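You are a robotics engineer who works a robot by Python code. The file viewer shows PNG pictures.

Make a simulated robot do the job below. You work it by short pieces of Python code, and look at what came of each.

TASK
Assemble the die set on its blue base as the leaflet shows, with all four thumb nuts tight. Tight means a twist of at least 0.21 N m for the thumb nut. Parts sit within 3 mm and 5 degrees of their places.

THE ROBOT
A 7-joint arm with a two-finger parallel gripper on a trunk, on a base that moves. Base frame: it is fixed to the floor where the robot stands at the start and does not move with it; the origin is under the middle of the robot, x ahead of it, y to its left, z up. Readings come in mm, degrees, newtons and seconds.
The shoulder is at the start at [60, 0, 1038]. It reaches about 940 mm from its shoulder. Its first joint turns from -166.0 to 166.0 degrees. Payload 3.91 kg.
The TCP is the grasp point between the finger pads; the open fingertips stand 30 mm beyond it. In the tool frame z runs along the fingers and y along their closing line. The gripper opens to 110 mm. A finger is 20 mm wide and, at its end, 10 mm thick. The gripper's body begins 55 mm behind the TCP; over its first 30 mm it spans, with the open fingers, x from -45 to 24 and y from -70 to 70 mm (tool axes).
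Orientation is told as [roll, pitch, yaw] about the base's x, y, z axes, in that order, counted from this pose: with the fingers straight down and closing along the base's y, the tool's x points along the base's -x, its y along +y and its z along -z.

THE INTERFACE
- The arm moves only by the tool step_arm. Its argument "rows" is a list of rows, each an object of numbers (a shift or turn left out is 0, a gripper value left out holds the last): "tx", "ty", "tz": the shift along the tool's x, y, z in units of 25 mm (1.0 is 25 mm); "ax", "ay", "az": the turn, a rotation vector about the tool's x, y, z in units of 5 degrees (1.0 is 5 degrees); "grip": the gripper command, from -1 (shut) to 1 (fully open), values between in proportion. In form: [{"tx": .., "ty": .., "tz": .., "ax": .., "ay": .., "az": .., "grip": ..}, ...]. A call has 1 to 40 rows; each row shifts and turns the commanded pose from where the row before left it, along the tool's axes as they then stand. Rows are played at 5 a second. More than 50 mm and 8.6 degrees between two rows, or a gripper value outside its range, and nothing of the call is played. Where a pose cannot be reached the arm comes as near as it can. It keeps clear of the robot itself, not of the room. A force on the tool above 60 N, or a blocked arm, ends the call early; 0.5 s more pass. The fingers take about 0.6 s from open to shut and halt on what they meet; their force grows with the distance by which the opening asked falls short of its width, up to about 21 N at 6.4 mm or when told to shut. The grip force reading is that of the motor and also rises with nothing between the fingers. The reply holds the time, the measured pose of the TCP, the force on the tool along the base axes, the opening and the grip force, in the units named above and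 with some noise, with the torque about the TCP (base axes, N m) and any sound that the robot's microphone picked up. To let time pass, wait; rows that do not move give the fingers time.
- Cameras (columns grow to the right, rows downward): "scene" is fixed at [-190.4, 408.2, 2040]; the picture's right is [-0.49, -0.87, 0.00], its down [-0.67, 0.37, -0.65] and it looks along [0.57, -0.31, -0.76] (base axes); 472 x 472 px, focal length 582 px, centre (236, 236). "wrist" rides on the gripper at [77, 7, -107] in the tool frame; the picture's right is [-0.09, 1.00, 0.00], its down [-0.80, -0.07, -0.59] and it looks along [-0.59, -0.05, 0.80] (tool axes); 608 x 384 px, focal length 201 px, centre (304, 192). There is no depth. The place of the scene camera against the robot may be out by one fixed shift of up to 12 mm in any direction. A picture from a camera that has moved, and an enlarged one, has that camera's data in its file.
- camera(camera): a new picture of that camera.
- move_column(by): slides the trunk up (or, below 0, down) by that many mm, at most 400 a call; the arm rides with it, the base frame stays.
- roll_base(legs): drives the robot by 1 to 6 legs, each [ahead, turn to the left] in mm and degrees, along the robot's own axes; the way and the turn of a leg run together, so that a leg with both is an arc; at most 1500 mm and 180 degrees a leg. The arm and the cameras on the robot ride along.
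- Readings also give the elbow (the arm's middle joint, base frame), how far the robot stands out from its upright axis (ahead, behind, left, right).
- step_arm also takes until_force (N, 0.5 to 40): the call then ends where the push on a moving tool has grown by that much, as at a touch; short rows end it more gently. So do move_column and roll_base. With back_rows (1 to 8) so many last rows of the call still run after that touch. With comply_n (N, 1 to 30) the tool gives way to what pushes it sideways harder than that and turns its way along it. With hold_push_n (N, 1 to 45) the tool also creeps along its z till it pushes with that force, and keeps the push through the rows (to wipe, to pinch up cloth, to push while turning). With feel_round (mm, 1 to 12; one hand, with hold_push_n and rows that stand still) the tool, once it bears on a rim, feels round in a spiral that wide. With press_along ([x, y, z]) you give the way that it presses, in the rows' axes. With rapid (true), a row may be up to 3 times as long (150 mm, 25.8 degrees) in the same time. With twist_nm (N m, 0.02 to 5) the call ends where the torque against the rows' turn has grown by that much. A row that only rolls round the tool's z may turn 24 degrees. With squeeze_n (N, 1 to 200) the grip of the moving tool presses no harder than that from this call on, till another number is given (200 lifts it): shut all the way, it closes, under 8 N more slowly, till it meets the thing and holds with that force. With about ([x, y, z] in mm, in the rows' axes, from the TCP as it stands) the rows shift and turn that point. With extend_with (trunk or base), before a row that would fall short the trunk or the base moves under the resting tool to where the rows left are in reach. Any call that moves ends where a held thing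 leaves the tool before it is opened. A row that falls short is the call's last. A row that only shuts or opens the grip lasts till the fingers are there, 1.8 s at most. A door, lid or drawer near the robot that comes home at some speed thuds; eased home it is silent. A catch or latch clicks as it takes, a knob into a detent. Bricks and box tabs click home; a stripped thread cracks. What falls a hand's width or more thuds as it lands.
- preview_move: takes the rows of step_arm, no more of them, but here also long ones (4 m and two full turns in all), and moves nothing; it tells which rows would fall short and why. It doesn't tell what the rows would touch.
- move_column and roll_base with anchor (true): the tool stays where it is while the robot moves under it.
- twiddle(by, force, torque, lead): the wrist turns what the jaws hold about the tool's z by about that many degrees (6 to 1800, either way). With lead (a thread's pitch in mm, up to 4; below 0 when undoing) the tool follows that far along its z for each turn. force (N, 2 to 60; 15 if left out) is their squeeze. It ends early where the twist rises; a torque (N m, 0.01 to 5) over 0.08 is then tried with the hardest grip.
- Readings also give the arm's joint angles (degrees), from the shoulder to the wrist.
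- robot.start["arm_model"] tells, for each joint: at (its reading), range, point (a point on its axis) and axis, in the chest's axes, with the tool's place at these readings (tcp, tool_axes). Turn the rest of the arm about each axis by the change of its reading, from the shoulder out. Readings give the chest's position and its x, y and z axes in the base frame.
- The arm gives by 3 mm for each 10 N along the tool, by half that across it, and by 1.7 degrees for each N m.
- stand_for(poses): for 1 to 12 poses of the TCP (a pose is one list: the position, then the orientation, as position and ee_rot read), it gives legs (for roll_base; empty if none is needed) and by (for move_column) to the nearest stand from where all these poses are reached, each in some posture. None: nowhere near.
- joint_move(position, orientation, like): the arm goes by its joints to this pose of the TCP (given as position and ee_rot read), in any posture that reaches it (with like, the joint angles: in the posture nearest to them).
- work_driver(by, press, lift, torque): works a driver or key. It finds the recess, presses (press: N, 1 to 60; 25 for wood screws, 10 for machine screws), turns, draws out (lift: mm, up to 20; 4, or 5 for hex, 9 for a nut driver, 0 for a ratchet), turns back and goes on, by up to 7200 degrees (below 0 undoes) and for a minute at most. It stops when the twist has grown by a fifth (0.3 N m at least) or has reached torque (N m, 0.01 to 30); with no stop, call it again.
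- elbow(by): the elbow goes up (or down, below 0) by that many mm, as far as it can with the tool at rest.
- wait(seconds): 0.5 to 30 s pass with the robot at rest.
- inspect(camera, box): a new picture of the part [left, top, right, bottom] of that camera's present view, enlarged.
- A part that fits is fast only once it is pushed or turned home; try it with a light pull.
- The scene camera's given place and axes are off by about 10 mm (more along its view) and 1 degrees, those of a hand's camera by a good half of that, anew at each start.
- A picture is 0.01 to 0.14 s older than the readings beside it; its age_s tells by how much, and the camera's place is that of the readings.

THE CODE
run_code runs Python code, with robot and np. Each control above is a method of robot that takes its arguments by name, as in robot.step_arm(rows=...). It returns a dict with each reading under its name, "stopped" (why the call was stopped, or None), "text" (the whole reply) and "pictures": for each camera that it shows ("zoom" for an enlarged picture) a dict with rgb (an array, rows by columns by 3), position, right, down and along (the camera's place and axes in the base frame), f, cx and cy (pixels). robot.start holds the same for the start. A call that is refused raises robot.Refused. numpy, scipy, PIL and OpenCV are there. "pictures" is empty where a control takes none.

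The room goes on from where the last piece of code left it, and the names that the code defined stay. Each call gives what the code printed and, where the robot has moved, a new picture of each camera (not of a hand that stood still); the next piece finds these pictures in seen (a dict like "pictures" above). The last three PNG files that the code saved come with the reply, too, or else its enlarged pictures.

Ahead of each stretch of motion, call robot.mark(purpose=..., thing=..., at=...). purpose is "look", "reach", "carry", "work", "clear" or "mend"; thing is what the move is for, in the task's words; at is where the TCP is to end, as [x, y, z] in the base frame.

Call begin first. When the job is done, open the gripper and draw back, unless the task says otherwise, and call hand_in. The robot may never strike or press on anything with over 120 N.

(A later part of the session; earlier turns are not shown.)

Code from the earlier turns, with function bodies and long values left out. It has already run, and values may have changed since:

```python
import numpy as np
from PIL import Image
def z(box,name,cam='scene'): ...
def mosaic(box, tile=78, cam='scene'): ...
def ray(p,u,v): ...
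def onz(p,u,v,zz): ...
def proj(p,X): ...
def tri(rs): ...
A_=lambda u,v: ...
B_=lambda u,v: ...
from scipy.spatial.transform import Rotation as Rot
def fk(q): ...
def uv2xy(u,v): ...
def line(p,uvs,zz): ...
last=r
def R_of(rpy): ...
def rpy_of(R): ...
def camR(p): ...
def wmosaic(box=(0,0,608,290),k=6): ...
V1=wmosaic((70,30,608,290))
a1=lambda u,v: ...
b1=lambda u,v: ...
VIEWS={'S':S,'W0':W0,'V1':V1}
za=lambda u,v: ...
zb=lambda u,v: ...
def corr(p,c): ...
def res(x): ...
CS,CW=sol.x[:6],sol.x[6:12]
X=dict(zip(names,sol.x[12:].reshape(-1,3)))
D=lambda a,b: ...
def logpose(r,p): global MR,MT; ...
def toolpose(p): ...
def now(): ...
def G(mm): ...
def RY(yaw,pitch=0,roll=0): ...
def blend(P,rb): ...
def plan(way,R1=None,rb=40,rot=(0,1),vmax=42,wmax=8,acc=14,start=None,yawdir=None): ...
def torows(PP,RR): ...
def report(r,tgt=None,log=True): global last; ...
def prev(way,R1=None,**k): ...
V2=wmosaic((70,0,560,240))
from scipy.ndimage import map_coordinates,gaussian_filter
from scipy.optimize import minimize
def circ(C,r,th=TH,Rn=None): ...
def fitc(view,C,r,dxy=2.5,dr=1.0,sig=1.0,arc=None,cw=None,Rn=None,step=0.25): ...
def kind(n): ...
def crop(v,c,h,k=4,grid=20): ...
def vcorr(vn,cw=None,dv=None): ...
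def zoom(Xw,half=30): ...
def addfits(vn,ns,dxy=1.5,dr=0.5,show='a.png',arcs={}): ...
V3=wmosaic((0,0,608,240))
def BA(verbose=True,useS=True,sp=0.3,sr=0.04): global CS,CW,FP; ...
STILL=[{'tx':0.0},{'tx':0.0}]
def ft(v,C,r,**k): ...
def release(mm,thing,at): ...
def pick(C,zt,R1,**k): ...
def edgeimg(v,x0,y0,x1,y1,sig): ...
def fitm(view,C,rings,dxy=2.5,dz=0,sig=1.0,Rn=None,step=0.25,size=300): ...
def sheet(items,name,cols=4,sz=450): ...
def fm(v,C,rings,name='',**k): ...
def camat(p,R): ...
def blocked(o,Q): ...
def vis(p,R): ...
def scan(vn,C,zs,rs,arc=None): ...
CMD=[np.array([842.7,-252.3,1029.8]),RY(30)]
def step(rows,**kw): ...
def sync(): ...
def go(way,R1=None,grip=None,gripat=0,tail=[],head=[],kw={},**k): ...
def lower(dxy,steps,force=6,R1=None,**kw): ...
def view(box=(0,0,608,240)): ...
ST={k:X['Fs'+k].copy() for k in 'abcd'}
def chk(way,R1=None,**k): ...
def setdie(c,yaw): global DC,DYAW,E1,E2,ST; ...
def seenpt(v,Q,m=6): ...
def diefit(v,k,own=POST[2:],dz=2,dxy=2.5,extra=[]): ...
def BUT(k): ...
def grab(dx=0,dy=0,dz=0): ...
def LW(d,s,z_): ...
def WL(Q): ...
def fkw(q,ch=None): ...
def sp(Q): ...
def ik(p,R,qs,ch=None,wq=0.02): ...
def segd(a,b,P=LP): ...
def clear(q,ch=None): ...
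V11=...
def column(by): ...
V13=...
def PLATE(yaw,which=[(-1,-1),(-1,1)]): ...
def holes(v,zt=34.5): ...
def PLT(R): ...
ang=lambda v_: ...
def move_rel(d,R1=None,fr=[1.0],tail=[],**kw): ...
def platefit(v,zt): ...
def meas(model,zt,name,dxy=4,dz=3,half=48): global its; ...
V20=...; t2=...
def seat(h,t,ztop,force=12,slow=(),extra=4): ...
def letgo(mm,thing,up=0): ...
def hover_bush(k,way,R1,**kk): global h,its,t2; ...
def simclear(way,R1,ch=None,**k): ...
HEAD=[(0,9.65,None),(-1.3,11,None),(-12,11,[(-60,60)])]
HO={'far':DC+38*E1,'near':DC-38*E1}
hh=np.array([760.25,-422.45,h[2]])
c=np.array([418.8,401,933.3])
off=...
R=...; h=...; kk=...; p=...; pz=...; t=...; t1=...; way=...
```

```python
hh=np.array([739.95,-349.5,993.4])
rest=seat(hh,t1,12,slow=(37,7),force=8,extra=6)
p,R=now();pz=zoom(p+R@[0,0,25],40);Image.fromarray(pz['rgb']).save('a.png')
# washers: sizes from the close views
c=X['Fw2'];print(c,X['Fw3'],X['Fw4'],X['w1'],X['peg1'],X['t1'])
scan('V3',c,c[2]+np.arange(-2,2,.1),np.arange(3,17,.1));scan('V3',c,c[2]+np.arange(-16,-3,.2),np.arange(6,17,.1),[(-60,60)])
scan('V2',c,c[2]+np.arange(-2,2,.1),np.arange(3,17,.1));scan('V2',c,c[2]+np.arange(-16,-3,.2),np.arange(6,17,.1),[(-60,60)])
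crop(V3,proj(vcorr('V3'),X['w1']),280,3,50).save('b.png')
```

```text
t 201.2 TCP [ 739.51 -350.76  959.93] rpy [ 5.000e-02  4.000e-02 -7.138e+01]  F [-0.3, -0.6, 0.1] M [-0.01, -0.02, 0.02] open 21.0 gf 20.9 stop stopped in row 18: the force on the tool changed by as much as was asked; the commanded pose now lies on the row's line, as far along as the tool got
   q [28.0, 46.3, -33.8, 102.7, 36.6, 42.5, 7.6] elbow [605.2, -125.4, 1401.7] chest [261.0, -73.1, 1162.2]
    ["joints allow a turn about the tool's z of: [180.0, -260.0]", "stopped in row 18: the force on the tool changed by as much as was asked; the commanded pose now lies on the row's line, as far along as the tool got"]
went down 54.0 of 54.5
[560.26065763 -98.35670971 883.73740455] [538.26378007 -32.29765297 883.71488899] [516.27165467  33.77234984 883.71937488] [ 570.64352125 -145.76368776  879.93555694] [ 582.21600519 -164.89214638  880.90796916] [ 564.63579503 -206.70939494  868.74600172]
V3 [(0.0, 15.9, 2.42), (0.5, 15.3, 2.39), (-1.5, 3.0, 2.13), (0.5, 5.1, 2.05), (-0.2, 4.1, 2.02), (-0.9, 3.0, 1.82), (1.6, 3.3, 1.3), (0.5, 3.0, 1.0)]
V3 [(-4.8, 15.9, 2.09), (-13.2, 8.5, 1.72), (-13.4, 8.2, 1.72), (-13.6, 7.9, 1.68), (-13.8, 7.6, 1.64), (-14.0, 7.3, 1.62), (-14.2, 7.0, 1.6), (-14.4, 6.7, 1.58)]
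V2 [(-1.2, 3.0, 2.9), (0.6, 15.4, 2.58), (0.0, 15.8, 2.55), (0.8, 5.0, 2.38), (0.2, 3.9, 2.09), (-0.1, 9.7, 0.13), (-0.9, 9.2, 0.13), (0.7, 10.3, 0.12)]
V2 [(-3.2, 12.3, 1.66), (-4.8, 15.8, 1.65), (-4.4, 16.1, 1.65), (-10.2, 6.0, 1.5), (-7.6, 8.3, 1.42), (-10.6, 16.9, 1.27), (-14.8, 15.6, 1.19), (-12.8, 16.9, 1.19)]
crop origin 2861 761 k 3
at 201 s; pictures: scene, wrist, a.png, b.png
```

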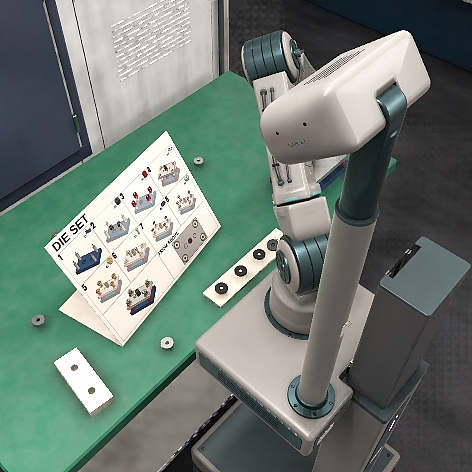

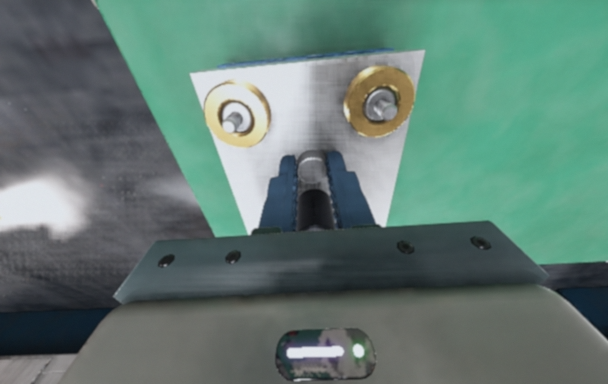

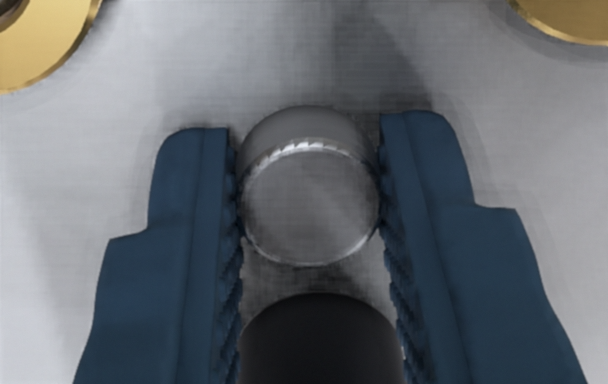

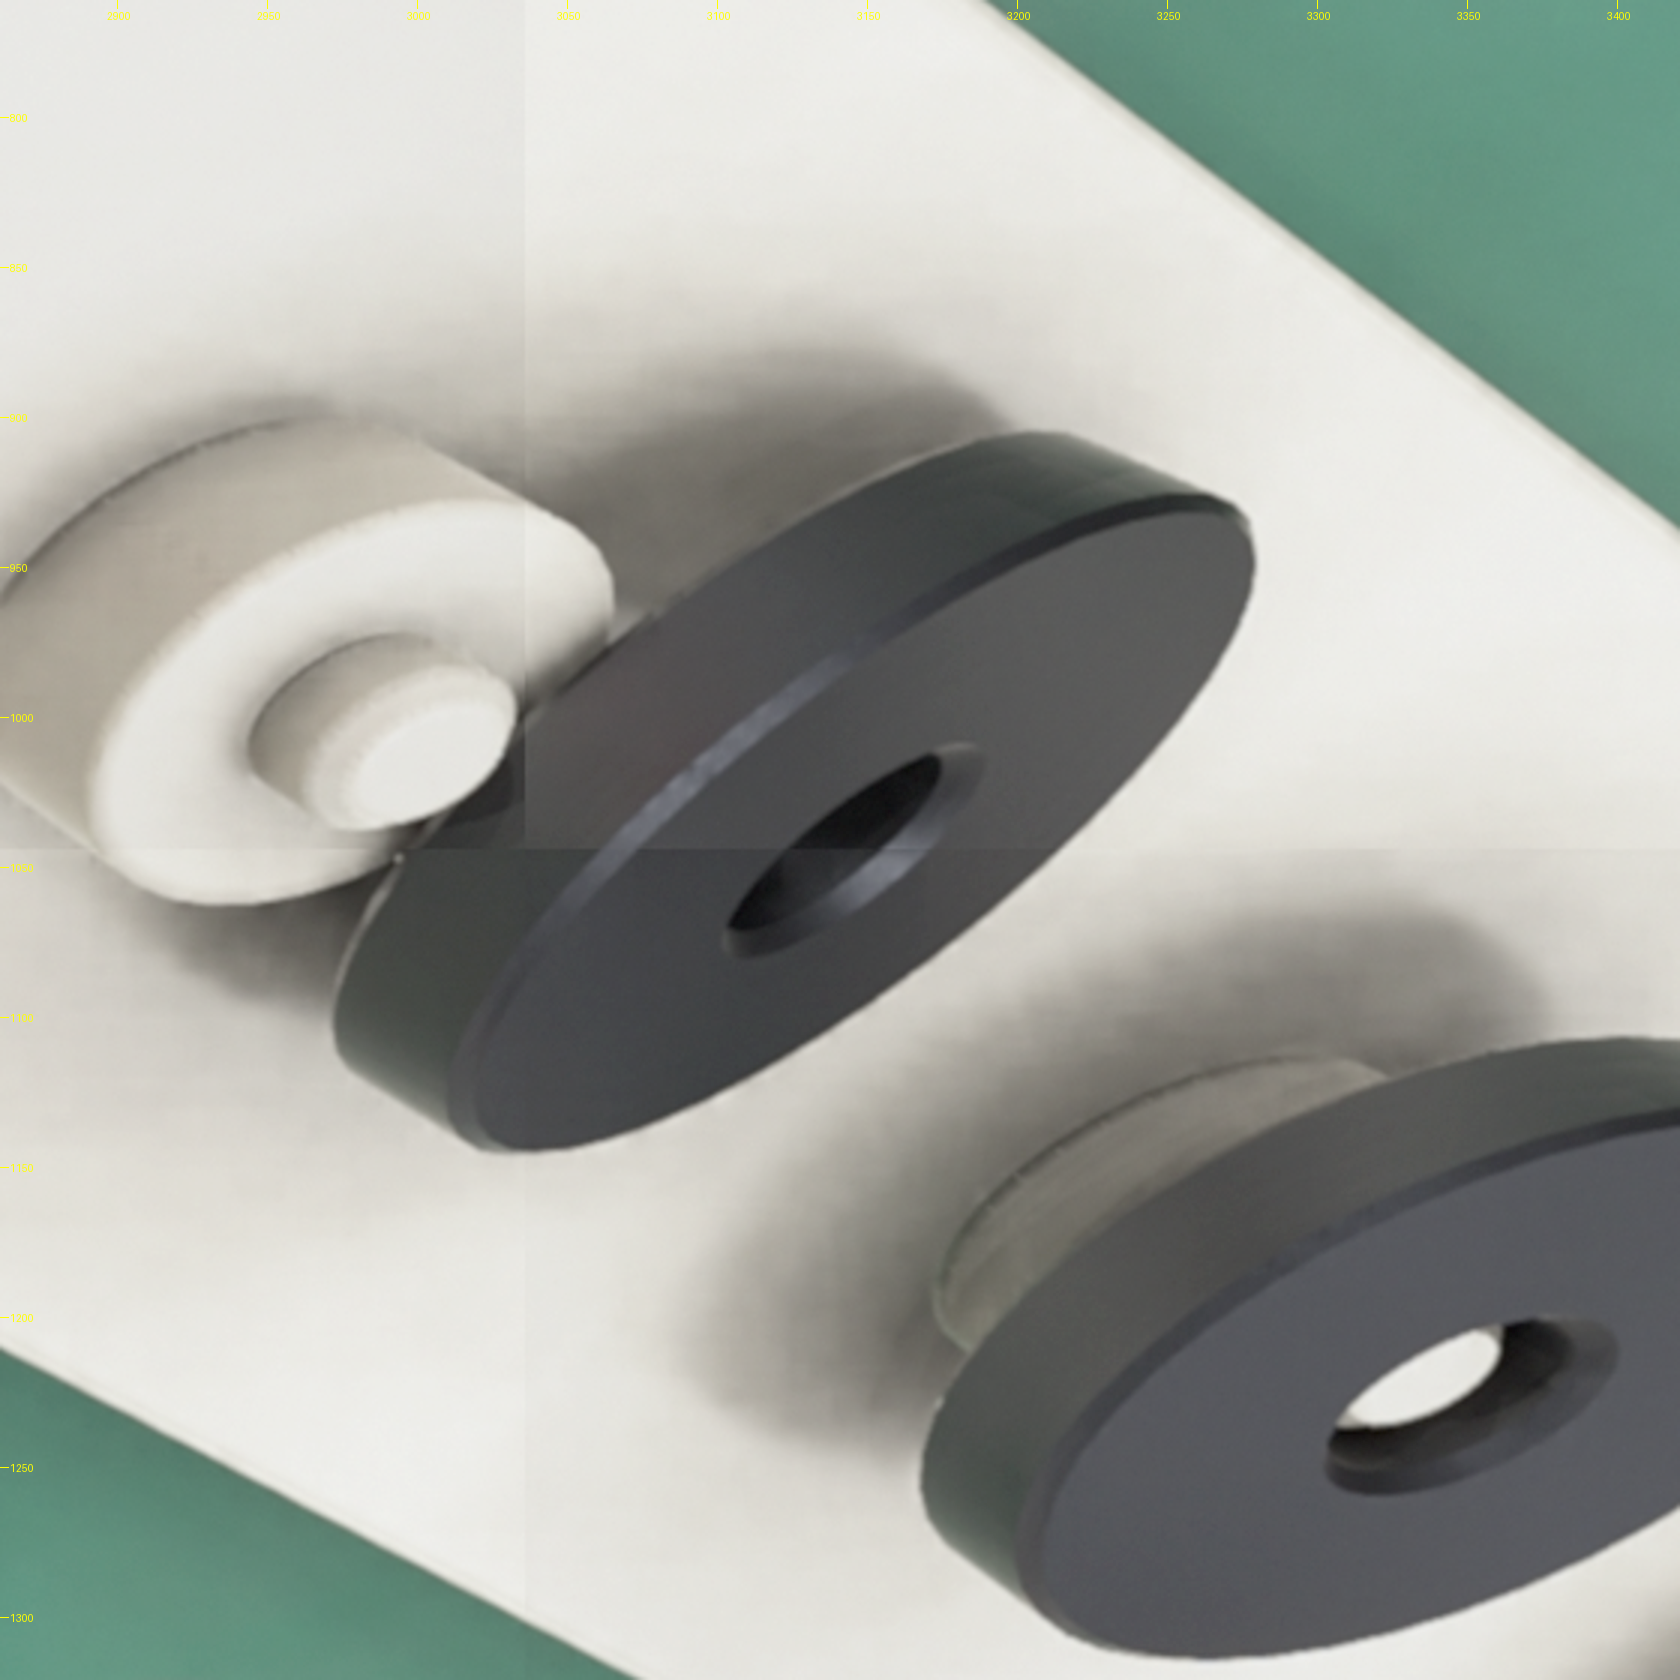

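```python
WASH=[(0,15.35,None),(-0.6,15.9,None),(0,5.05,None),(-0.8,4.2,None),(-5.4,15.9,[(-60,60)])]
def tiltR(az,t): return Rot.from_rotvec(np.radians(t)*np.array([-np.sin(np.radians(az)),np.cos(np.radians(az)),0])).as_matrix()
VIEWS.update(V13=V13,V20=V20,V11=V11)
def tiltfit(vs,C0,az0,t0):
    dat=[]
    for v in vs:
        uv=proj(v,C0);hw=int(v['f']*32/((C0-v['position'])@v['along']))+20
        x0,y0=max(0,int(uv[0]-hw)),max(0,int(uv[1]-hw));dat.append((v,x0,y0,[edgeimg(v,x0,y0,int(uv[0]+hw),int(uv[1]+hw),s) for s in(4,2,1.1)]))
    def sc(x,lv):
        Rn=tiltR(x[3],x[4]);tot=0
        for i,(v,x0,y0,J) in enumerate(dat):
            C=x[:3]+(np.r_[x[5+2*(i-1):7+2*(i-1)],0] if i else 0);P=[];P2=[]
            for dz_,r_,arc in WASH:
                c=C+Rn[:,2]*dz_;d=Rn.T@(v['position']-c);a0=np.arctan2(d[1],d[0]);th=a0+np.radians(np.arange(*(arc or[(0,360)])[0],5.))
                P.append(circ(c,r_,th,Rn));P2.append(circ(c,r_,th+.01,Rn))
            p_=proj(v,np.concatenate(P));tn=proj(v,np.concatenate(P2))-p_;n=np.stack([tn[:,1],-tn[:,0]],1);n/=np.linalg.norm(n,axis=1)[:,None]
            q=p_-[x0+.5,y0+.5];co=[q[:,1],q[:,0]];a,b,c=[map_coordinates(j,co,order=1) for j in J[lv]]
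            tot+=np.log1p(np.sqrt(np.maximum(a*n[:,0]**2+2*b*n[:,0]*n[:,1]+c*n[:,1]**2,0))).mean()
        return -tot+0.02*np.sum(x[5:]**2)
    x=np.r_[C0,az0,t0,np.zeros(2*len(vs)-2)]
    for lv in range(3): x=minimize(sc,x,args=(lv,),method='Powell',options=dict(xtol=1e-2,ftol=1e-5,direc=np.diag([.3,.3,.3,2,1]+[.3]*(len(x)-5)))).x
    return x
vs=[vcorr('V3'),vcorr('V2'),vcorr('V1'),corr(V20,CW)]
x=tiltfit(vs,X['w1'].copy(),121,18);print(x.round(2))
W1,W1az,W1t=x[:3],x[3],x[4];its=[]
for v in(V3,V2,V1,V20): fm(v,W1,WASH,'w1',dxy=2,Rn=tiltR(W1az,W1t))
sheet(its,'b.png')
```

```text
[ 5.7068e+02 -1.4538e+02  8.8051e+02  1.2075e+02  1.7060e+01 -2.0000e-02
  3.0000e-02  4.0000e-02  1.0000e-01  1.4400e+00 -1.2100e+00]
w1 [ 570.58 -146.6   880.51] s1.97 tool [-15.86 151.03  21.87]
w1 [ 571.56 -146.15  880.51] s2.16 tool [-17.3  148.93 131.93]
w1 [ 571.13 -146.81  880.51] s2.35 tool [-14.98  74.59 309.3 ]
w1 [ 572.14 -146.58  880.51] s2.09 tool [ 54.89 205.33 132.87]
at 201 s; pictures: b.png
```

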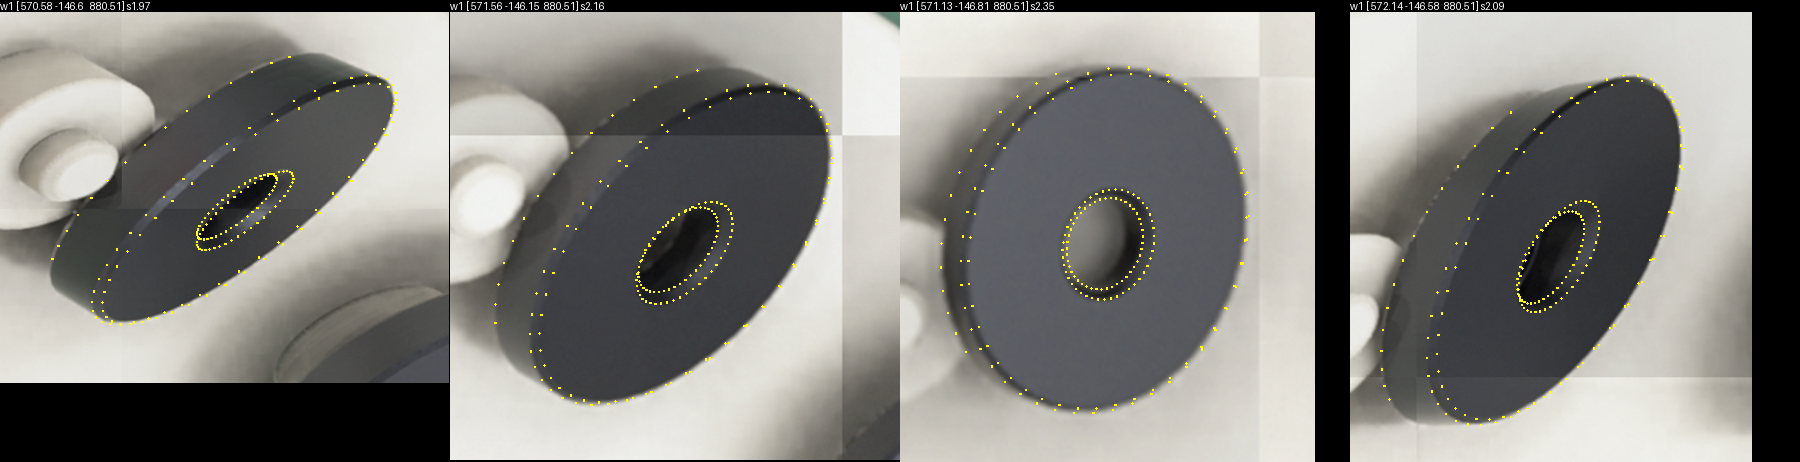

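```python
W1=np.array([570.9,-146,880.5]);RW1=tiltR(W1az,W1t)@RY(W1az-180);nW=-RW1[:,2];print(rpy_of(RW1),nW)
p=CMD[0].copy()
letgo(42,'punch')
robot.mark(purpose='reach',thing='washer',at=list(W1+nW*24.5))
go([[p[0],p[1],1015],[630,-170,1015]],RY(-62),grip=52,gripat=0.3,rb=25,rot=(0.2,1),acc=12)
r=robot.move_column(by=-250,anchor=True);report(r,log=False)
CH=np.array(r['chest position']);print(CMD[0])
way=[W1+nW*120,W1+nW*62]
chk(way,RW1,rb=30,rot=(0,0.8));chk(way+[W1+nW*24.5],RW1,rb=[30,1e-3],rot=(0,0.7))
```

```text
[ 6.36110936e-15 -1.70619997e+01 -5.92457278e+01] [-0.15003544  0.25214411  0.95598782]
open 42.1 [0.7, 0.0, -0.2]
t 204.2 TCP [ 629.29 -169.49 1012.49] rpy [ -0.13  -0.12 -62.08] ('err', array([-0.71,  0.51, -2.51])) F [0.4, -1.0, -0.9] M [0.0, 0.0, 0.0] open 52.2 gf 0.0 stop None
   q [3.3, 20.4, -38.4, 137.4, 26.5, 28.8, 16.4] elbow [480.4, -40.2, 1508.2] chest [261.6, -73.9, 1162.6]
    ["joints allow a turn about the tool's z of: [200.0, -280.0]"]
t 208.3 TCP [ 629.7  -170.48 1014.21] rpy [-6.00e-02 -1.40e-01 -6.21e+01]  F [-0.1, -0.6, 0.1] M [-0.01, 0.0, 0.03] open 52.2 gf 0.2 stop None
   q [-15.3, -11.4, -46.1, 116.0, -8.7, 72.1, 52.4] elbow [293.5, -105.2, 1290.0] chest [261.5, -74.0, 913.4]
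[ 629.81575869 -169.87531707 1014.36695714]
7 rows every row is in reach
8 rows every row is in reach
at 208 s; pictures: scene, wrist
```

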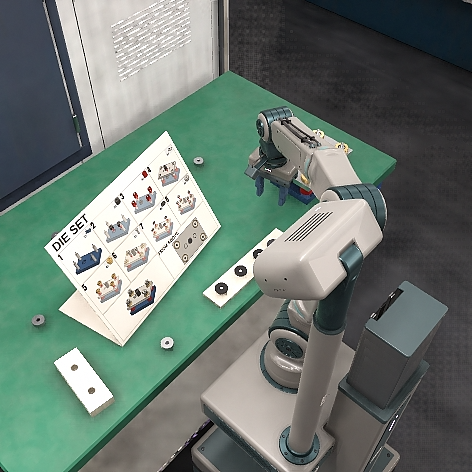

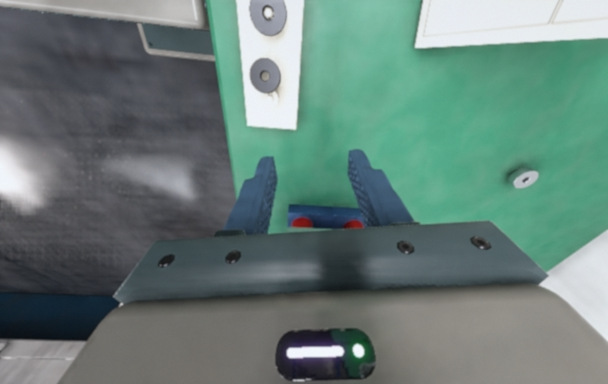

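```python
go([W1+nW*105,W1+nW*42],RW1,rb=30,rot=(0,0.75),vmax=30,acc=10,tail=STILL)
p,R=now();pz=zoom(p+R@[0,0,44],40);its=[]
h=fm(pz,p+R@[0,0,42],WASH,'w1',dxy=4,dz=4,Rn=tiltR(W1az,W1t));off=R.T@(h-p);sheet(its,'b.png')
```

```text
t 210.9 TCP [ 566.42 -135.11  919.16] rpy [ -0.22 -17.06 -59.04] ('err', array([ 1.83,  0.3 , -1.49])) F [-0.4, -0.4, 0.2] M [-0.01, 0.0, 0.01] open 52.2 gf 0.0 stop None
   q [-2.5, -21.2, -21.6, 144.2, -29.5, 50.4, 76.6] elbow [225.8, -105.1, 1278.2] chest [261.5, -74.0, 913.3]
    ['mean force: [0.02, 0.24, -0.33]', "joints allow a turn about the tool's z of: [200.0, -300.0]"]
w1 [ 571.66 -145.23  880.55] s1.99 tool [ 0.46 -0.56 40.25]
at 211 s; pictures: scene, wrist, b.png
```

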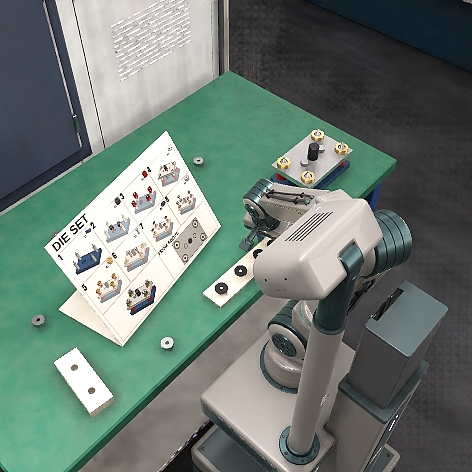

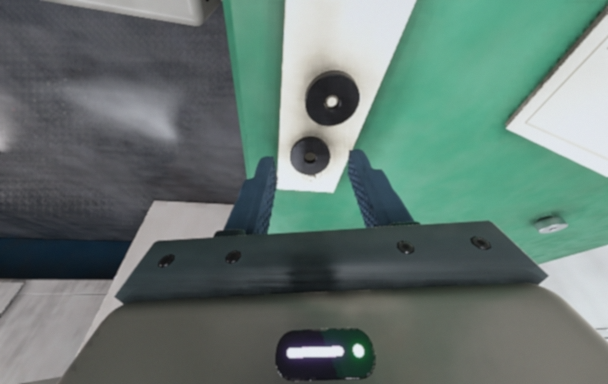

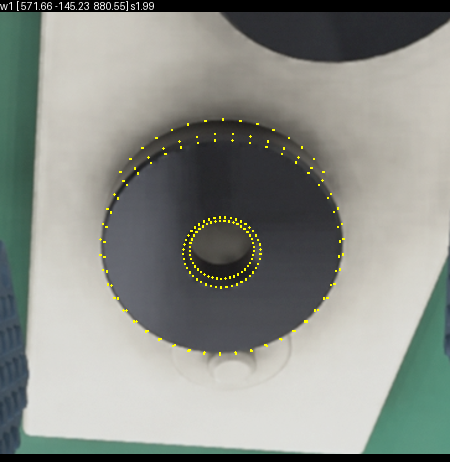

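```python
def closein(off,zt):
    d=off[2]-zt
    rows=[dict(tx=off[0]/25,ty=off[1]/25,tz=0.45*d/25),dict(tz=0.35*d/25),dict(tz=0.2*d/25),dict(tx=0.),dict(grip=-1)]
    return report(step(rows))
closein(off,24.4)
p,R=now();pz=zoom(p+R@[0,0,26],36);its=[]
h=fm(pz,p+R@[0,0,24.4],WASH,'w1',dxy=3,dz=3,Rn=R@np.diag([-1,1,-1]));sheet(its,'b.png')
```

```text
t 212.7 TCP [ 567.29 -139.51  903.55] rpy [ -0.12 -17.18 -59.14]  F [-0.1, -0.6, -0.7] M [0.01, 0.0, 0.01] open 31.0 gf 21.0 stop None
   q [-1.8, -19.2, -22.7, 145.7, -30.5, 46.6, 76.7] elbow [237.7, -102.3, 1283.7] chest [261.5, -73.9, 913.3]
    ['mean force: [0.05, 0.07, -0.09]', "joints allow a turn about the tool's z of: [200.0, -300.0]"]
w1 [ 571.07 -145.5   880.07] s1.77 tool [ 0.17  0.22 24.53]
at 213 s; pictures: scene, wrist, b.png
```

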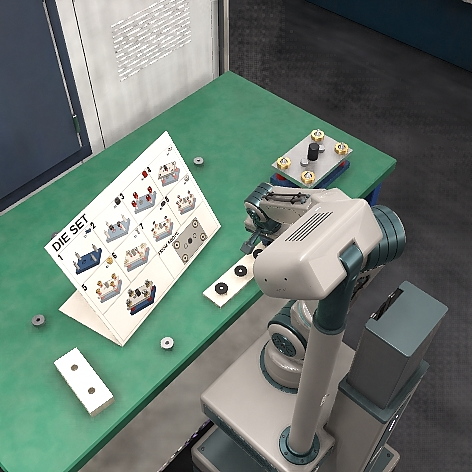

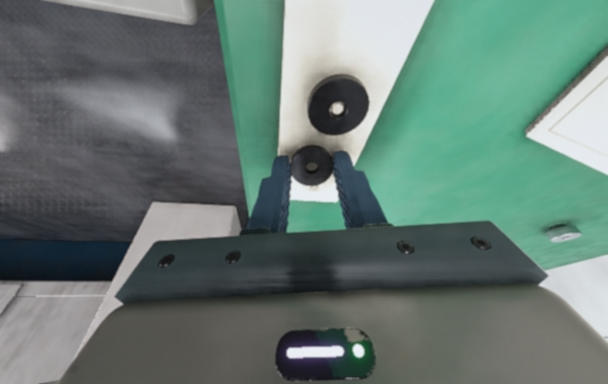

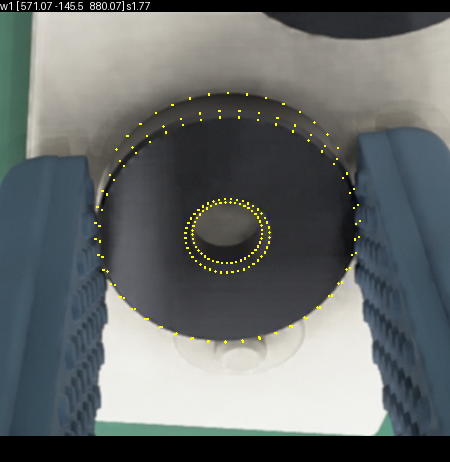

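```python
FL=[(-14.8,18,[(-75,75)]),(-15.8,19,[(-75,75)]),(-26.4,19,[(-60,60)])]
def studfit(v,k,own=FL,covered='',dxy=4,dz=3,washers=''):
    rings=list(own);used=[]
    for j in'abcd':
        if j!=k and j not in covered and seenpt(v,ST[j]):
            used.append(j);o=ST[j]-ST[k];rings+=[(o,3,None),(o,3,None)]
            rings+=[(o+[0,0,-8.8],15.35,None)] if j in washers else [(o+[0,0,-14.8],18,None)]
    return fm(v,ST[k],rings,'stud '+k+' via '+''.join(used),dxy=dxy,dz=dz,sig=1.3)
def hover_wash(k,way,R1,washers='',**kk):
    global its,h,t2
    s=ST[k];way=way+[[s[0],s[1],993]]
    if not chk(way,R1,**kk): return
    robot.mark(purpose='carry',thing='washer',at=[s[0],s[1],971])
    go(way,R1,tail=STILL,acc=12,**kk)
    v=view();p,R=now();its=[];pz=zoom(p+R@[0,0,35],36)
    h=fm(pz,p+R@[0,0,24.5],WASH,'held',dxy=3,dz=2)
    t2=studfit(v,k,washers=washers);fm(pz,t2,FL,'flange',dxy=1.5)
    sheet(its,'b.png');print('offset',(t2-h).round(2));return v
p=CMD[0].copy();s=ST['c']
V27=hover_wash('c',[p+nW*25+[0,0,85],[s[0],s[1],1015]],RY(-60),rb=[55,18],rot=(0.1,0.6))
```

```text
15 rows every row is in reach
t 216.2 TCP [ 735.31 -473.64  992.27] rpy [ 3.000e-02  4.000e-02 -6.014e+01] ('err', array([-0.95, -0.66, -0.73])) F [0.6, 0.0, -0.9] M [0.02, 0.0, -0.02] open 31.0 gf 21.2 stop None
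   q [36.0, 40.8, -51.5, 65.4, 30.9, 86.9, -3.5] elbow [562.5, -165.6, 1184.7] chest [261.7, -74.2, 913.1]
    ['mean force: [0.29, 0.09, -0.07]', "joints allow a turn about the tool's z of: [190.0, -190.0]"]
held [ 735.39 -473.27  967.77] s2.07 tool [ 0.27  0.24 24.5 ]
stud c via d [ 737.11 -474.63  953.32] s1.76 tool [-1.78  1.04 38.95]
flange [ 737.11 -474.68  953.32] s1.91 tool [-1.82  1.02 38.95]
offset [  1.72  -1.37 -14.45]
at 216 s; pictures: scene, wrist, b.png
```

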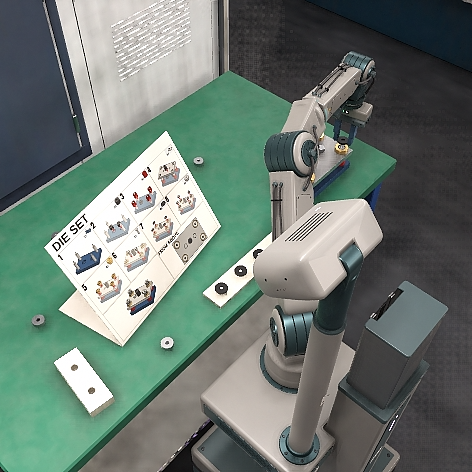

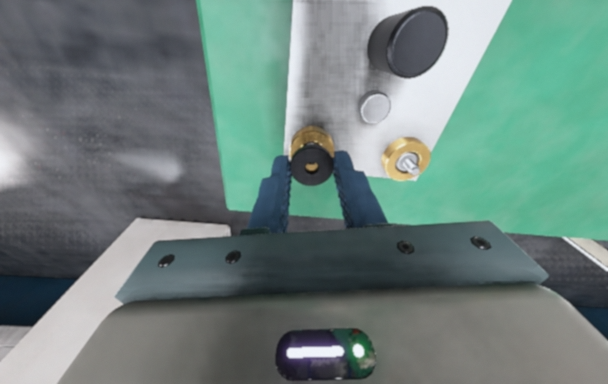

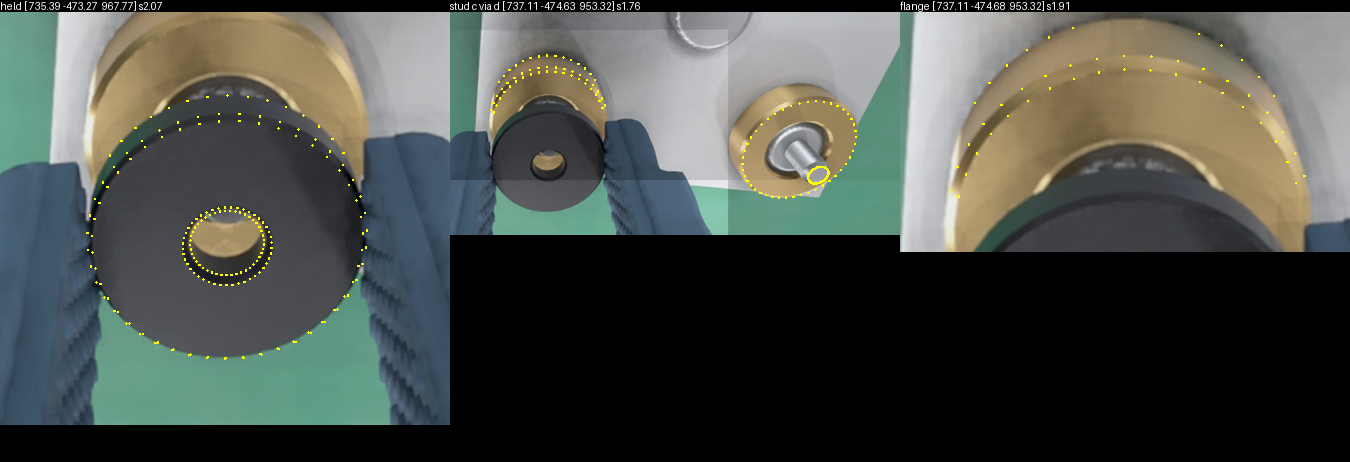

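```python
def seat_wash():
    D_=h[2]-(t2[2]-8.8);steps=[2,3,2.5,2.5,2.5,3,3]
    while sum(steps)<D_+4: steps.append(2)
    p0=now()[0];p,R=lower(t2-h,steps,force=5);print('went down',round(p0[2]-p[2],1),'of',round(D_,1))
    pz=zoom(p+R@[0,0,25],36);Image.fromarray(pz['rgb']).save('a.png');return D_-(p0[2]-p[2])
rest=seat_wash()
```

```text
t 219.1 TCP [ 737.84 -473.59  971.37] rpy [-5.000e-02 -1.000e-01 -6.003e+01]  F [-1.1, -0.1, 1.1] M [0.03, -0.02, 0.0] open 31.0 gf 21.4 stop stopped in row 12: the force on the tool changed by as much as was asked; the commanded pose now lies on the row's line, as far along as the tool got
   q [35.7, 41.6, -50.8, 67.8, 31.2, 83.9, -4.0] elbow [568.0, -168.0, 1181.4] chest [261.6, -74.0, 913.0]
    ["joints allow a turn about the tool's z of: [190.0, -190.0]", "stopped in row 12: the force on the tool changed by as much as was asked; the commanded pose now lies on the row's line, as far along as the tool got"]
went down 20.9 of 23.3
at 219 s; pictures: scene, wrist, a.png
```

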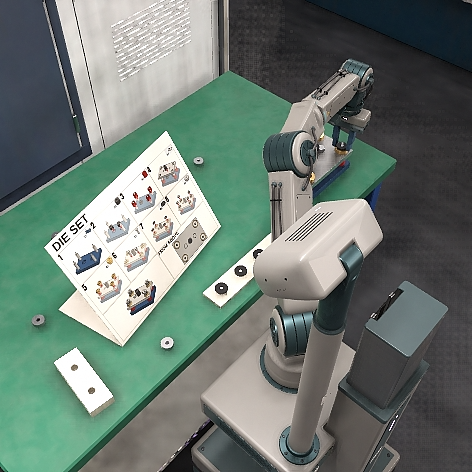

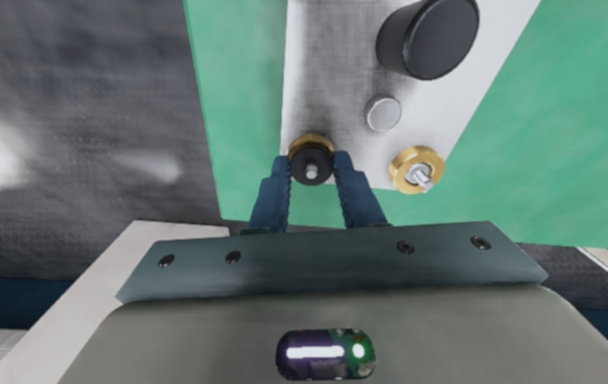

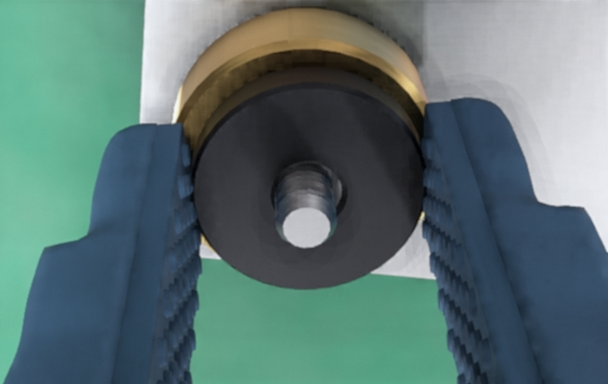

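```python
def check_wash(k):
    p,R=now();pz=zoom(p+R@[0,0,25],36)
    a=fm(pz,ST[k],[(0,3,None),(0,3,None),(-15.8,19,[(-70,70)]),(-26.4,19,[(-60,60)])],'stud',dxy=3,dz=3)
    b=fm(pz,a-[0,0,8.8],WASH[:2]+WASH[4:],'washer',dxy=1,dz=2.5);print('washer top below stud tip',(a-b).round(2))
def to_wash(n,via,R1,**kk):
    global off,its
    c=X[n]*[1,1,0]+[0,0,884.3];p=CMD[0].copy()
    way=[[p[0],p[1],1008]]+via+[[c[0],c[1],1000],c+[0,0,40]]
    if not chk(way,R1,**kk): return
    robot.mark(purpose='reach',thing='washer',at=[c[0],c[1],908.7])
    go(way,R1,acc=12,tail=STILL,**kk)
    p,R=now();pz=zoom(p+R@[0,0,42],40)
    h=fm(pz,p+R@[0,0,40],WASH,n,dxy=4.5,dz=4);off=R.T@(h-p);sheet(its,'b.png')
letgo(52,'washer');its=[];check_wash('c')
to_wash('Fw2',[],RY(-60),rb=[18,45])
```

```text
open 51.8 [-0.1, -0.2, 0.5]
stud [ 737.51 -473.82  954.77] s2.60 tool [ 0.09 -0.45 16.37]
washer [ 737.78 -473.24  946.92] s2.20 tool [ 0.47  0.08 24.23]
washer top below stud tip [-0.27 -0.58  7.86]
15 rows every row is in reach
t 223.3 TCP [ 559.14 -100.67  924.05] rpy [ 1.000e-02  6.000e-02 -6.007e+01] ('err', array([-1.12, -2.32, -0.25])) F [-0.5, -0.7, 0.4] M [0.0, 0.01, 0.03] open 51.8 gf 0.2 stop None
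   q [-12.9, -20.0, -33.3, 139.1, -12.7, 58.4, 65.9] elbow [242.1, -124.1, 1280.8] chest [261.5, -73.9, 913.3]
    ['mean force: [0.31, 0.14, -0.38]', "joints allow a turn about the tool's z of: [120.0, -310.0]"]
Fw2 [560.37 -97.59 884.59] s2.01 tool [ 2.01  2.59 39.46]
at 223 s; pictures: scene, wrist, b.png
```

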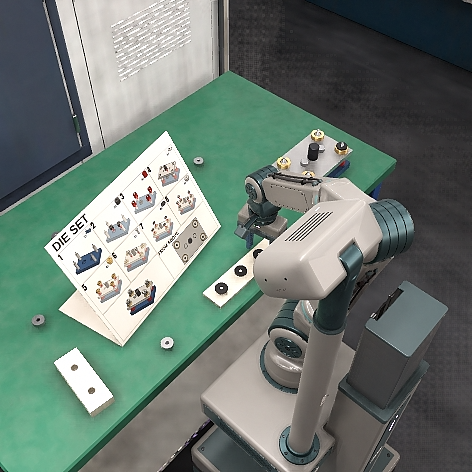

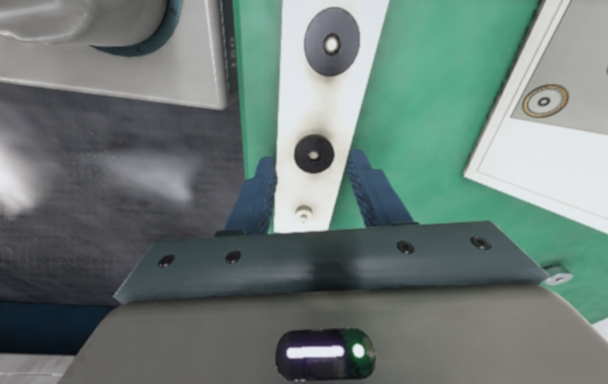

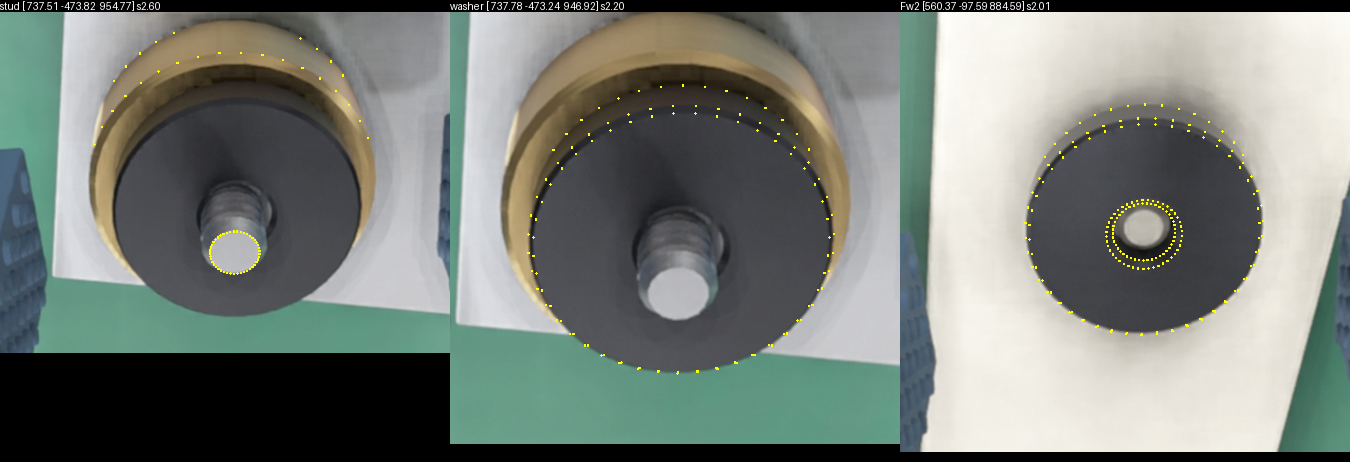

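```python
closein(off,24.2)
if 29<last['opening']<33:
    p=CMD[0].copy();s=ST['d']
    V28=hover_wash('d',[[p[0],p[1],1012],[s[0],s[1],1010]],RY(-60),washers='c',rb=[50,14])
```

```text
t 225.1 TCP [561.6  -96.65 908.28] rpy [-4.00e-02  5.00e-02 -6.02e+01]  F [-0.4, -0.7, 0.6] M [0.03, -0.01, -0.03] open 30.4 gf 20.7 stop None
   q [-13.2, -18.0, -33.9, 140.7, -12.1, 55.0, 65.6] elbow [253.5, -117.5, 1283.0] chest [261.6, -74.0, 913.3]
    ['mean force: [-0.01, -0.04, 0.05]', "joints allow a turn about the tool's z of: [120.0, -300.0]"]
16 rows every row is in reach
t 228.9 TCP [ 816.06 -446.16  992.01] rpy [-2.000e-02  8.000e-02 -6.018e+01] ('err', array([ 0.13,  0.21, -0.99])) F [-1.0, 0.0, -0.6] M [-0.01, 0.0, 0.0] open 30.4 gf 20.8 stop None
   q [37.3, 47.6, -46.0, 49.9, 32.1, 92.4, 7.3] elbow [589.8, -179.9, 1151.4] chest [261.7, -74.1, 913.7]
    ['mean force: [0.02, 0.37, -0.45]', "joints allow a turn about the tool's z of: [170.0, -190.0]"]
held [ 816.19 -446.1   968.03] s1.97 tool [-0.05  0.15 23.98]
stud d via c [ 815.98 -447.31  954.91] s2.06 tool [-1.01 -0.63 37.1 ]
flange [ 815.89 -447.26  954.91] s1.72 tool [-0.92 -0.69 37.1 ]
offset [ -0.21  -1.21 -13.12]
at 229 s; pictures: scene, wrist, b.png
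```

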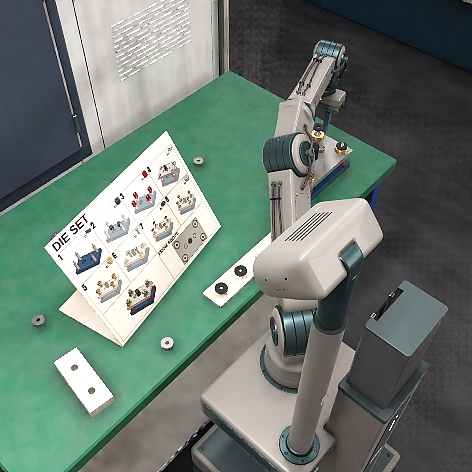

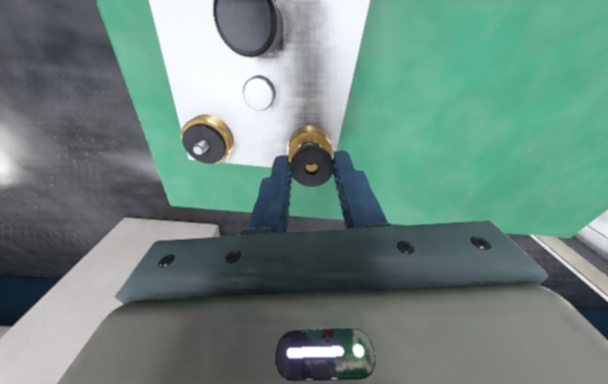

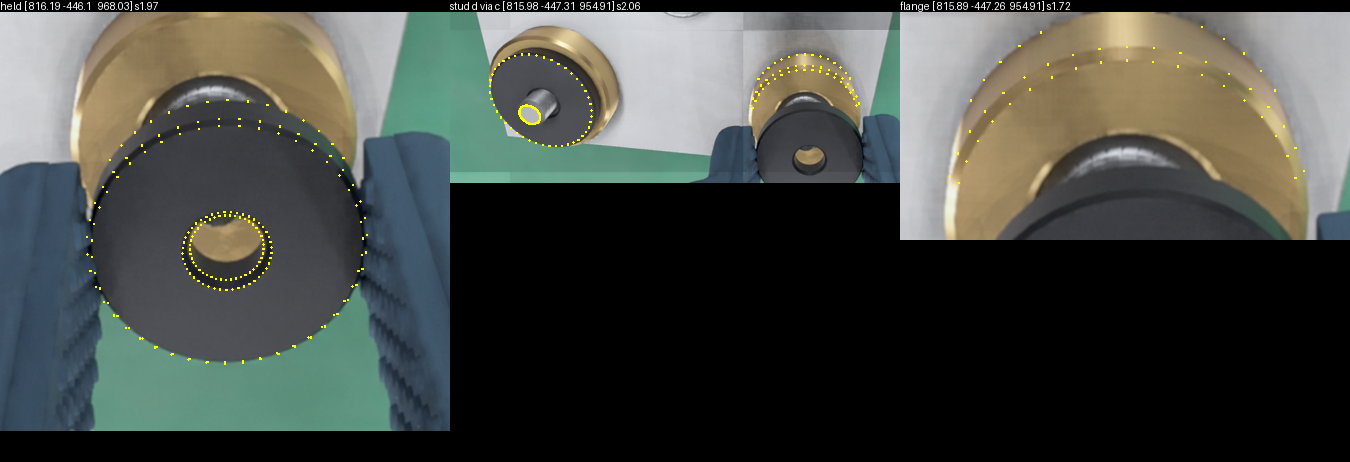

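```python
rest=seat_wash()
if abs(rest)<3:
    letgo(52,'washer');its=[];check_wash('d')
    to_wash('Fw3',[],RY(-60),rb=[18,45])
```

```text
t 231.7 TCP [ 817.13 -447.66  969.77] rpy [-3.00e-02 -3.00e-02 -6.02e+01]  F [0.5, 0.8, 0.2] M [0.0, 0.04, 0.0] open 30.4 gf 21.5 stop stopped in row 11: the force on the tool changed by as much as was asked; the commanded pose now lies on the row's line, as far along as the tool got
   q [35.6, 48.5, -48.0, 53.3, 33.8, 89.7, 5.7] elbow [595.5, -176.0, 1145.1] chest [261.6, -74.1, 913.3]
    ["joints allow a turn about the tool's z of: [180.0, -190.0]", "stopped in row 11: the force on the tool changed by as much as was asked; the commanded pose now lies on the row's line, as far along as the tool got"]
went down 22.2 of 21.9
open 51.6 [-0.5, -0.5, -0.8]
stud [ 816.27 -446.67  955.32] s2.54 tool [ 0.59 -0.25 14.84]
washer [ 816.92 -446.93  946.03] s2.20 tool [ 0.03  0.18 24.12]
washer top below stud tip [-0.65  0.26  9.28]
17 rows every row is in reach
t 236.3 TCP [536.01 -33.82 925.25] rpy [ 1.000e-02  6.000e-02 -5.994e+01] ('err', array([-2.26, -1.52,  0.95])) F [-0.1, -0.2, -0.1] M [-0.02, 0.0, -0.02] open 51.6 gf 0.1 stop None
   q [-18.9, -23.1, -23.6, 142.4, -10.5, 59.4, 80.1] elbow [230.5, -136.4, 1274.9] chest [261.5, -74.0, 913.5]
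    ['mean force: [-0.13, -0.3, -0.34]', "joints allow a turn about the tool's z of: [110.0, -320.0]"]
Fw3 [538.92 -30.95 884.35] s1.93 tool [ 0.99  3.95 40.9 ]
at 236 s; pictures: scene, wrist, a.png, b.png
```

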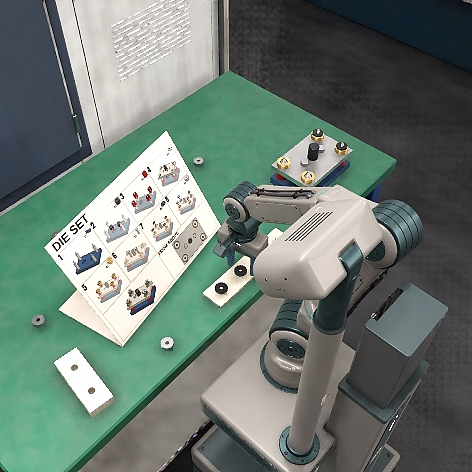

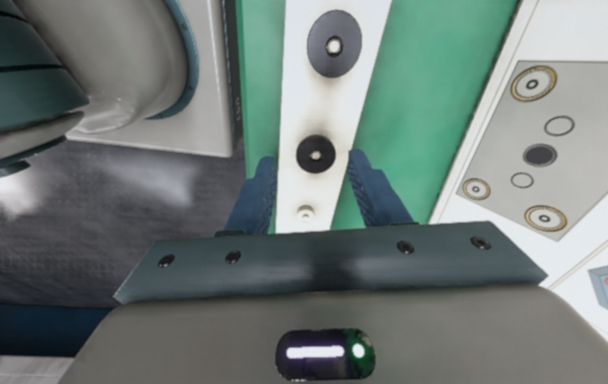

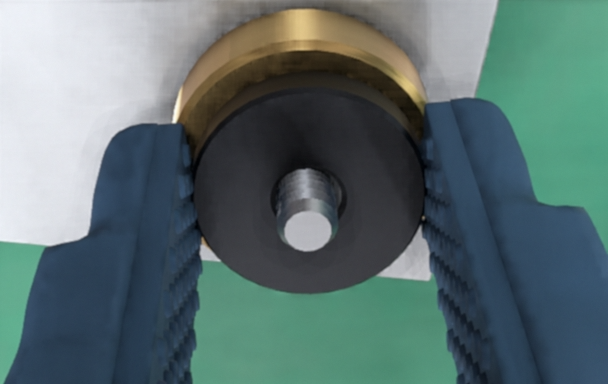

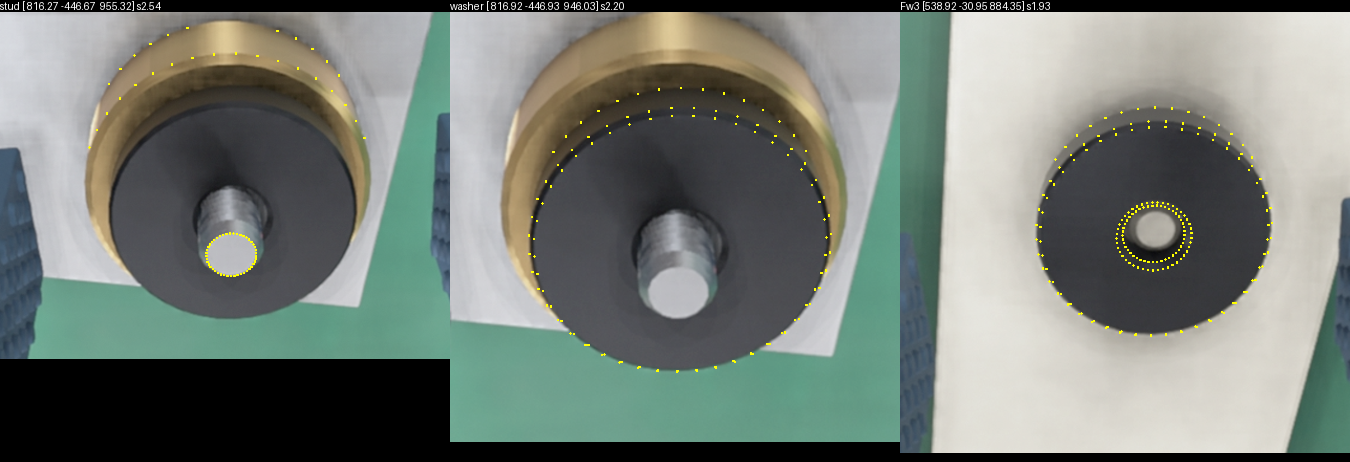

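```python
closein(off,24.2)
if 29<last['opening']<33:
    p=CMD[0].copy();s=ST['a']
    V29=hover_wash('a',[[p[0],p[1],1012],[s[0],s[1],1012]],RY(-60),washers='cd',rb=[50,16])
```

```text
t 237.9 TCP [539.28 -30.97 908.54] rpy [ -0.12  -0.   -59.82]  F [0.0, -0.3, 0.4] M [-0.01, 0.0, 0.01] open 30.6 gf 21.0 stop None
   q [-20.5, -21.1, -25.4, 144.0, -10.7, 55.6, 80.4] elbow [244.1, -134.1, 1279.3] chest [261.5, -74.0, 913.6]
    ['mean force: [0.3, 0.45, 0.03]', "joints allow a turn about the tool's z of: [190.0, -320.0]"]
14 rows every row is in reach
t 241.2 TCP [ 765.33 -298.05  994.04] rpy [ 7.000e-02  5.000e-02 -5.993e+01] ('err', array([-1.17,  0.36,  1.04])) F [-0.3, -0.2, 0.2] M [0.0, 0.05, -0.01] open 30.6 gf 20.9 stop None
   q [7.8, 27.7, -55.0, 86.7, 23.0, 77.6, 13.0] elbow [517.5, -53.5, 1239.0] chest [261.7, -74.0, 913.7]
    ['mean force: [0.19, -0.24, -0.69]', "joints allow a turn about the tool's z of: [190.0, -200.0]"]
held [ 765.61 -298.17  969.96] s2.10 tool [-0.26  0.15 24.08]
stud a via b [ 766.88 -300.36  954.96] s2.10 tool [-2.81  0.14 39.08]
flange [ 766.78 -300.31  954.96] s1.93 tool [-2.71  0.07 39.08]
offset [  1.28  -2.19 -15.  ]
at 241 s; pictures: scene, wrist, b.png
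```

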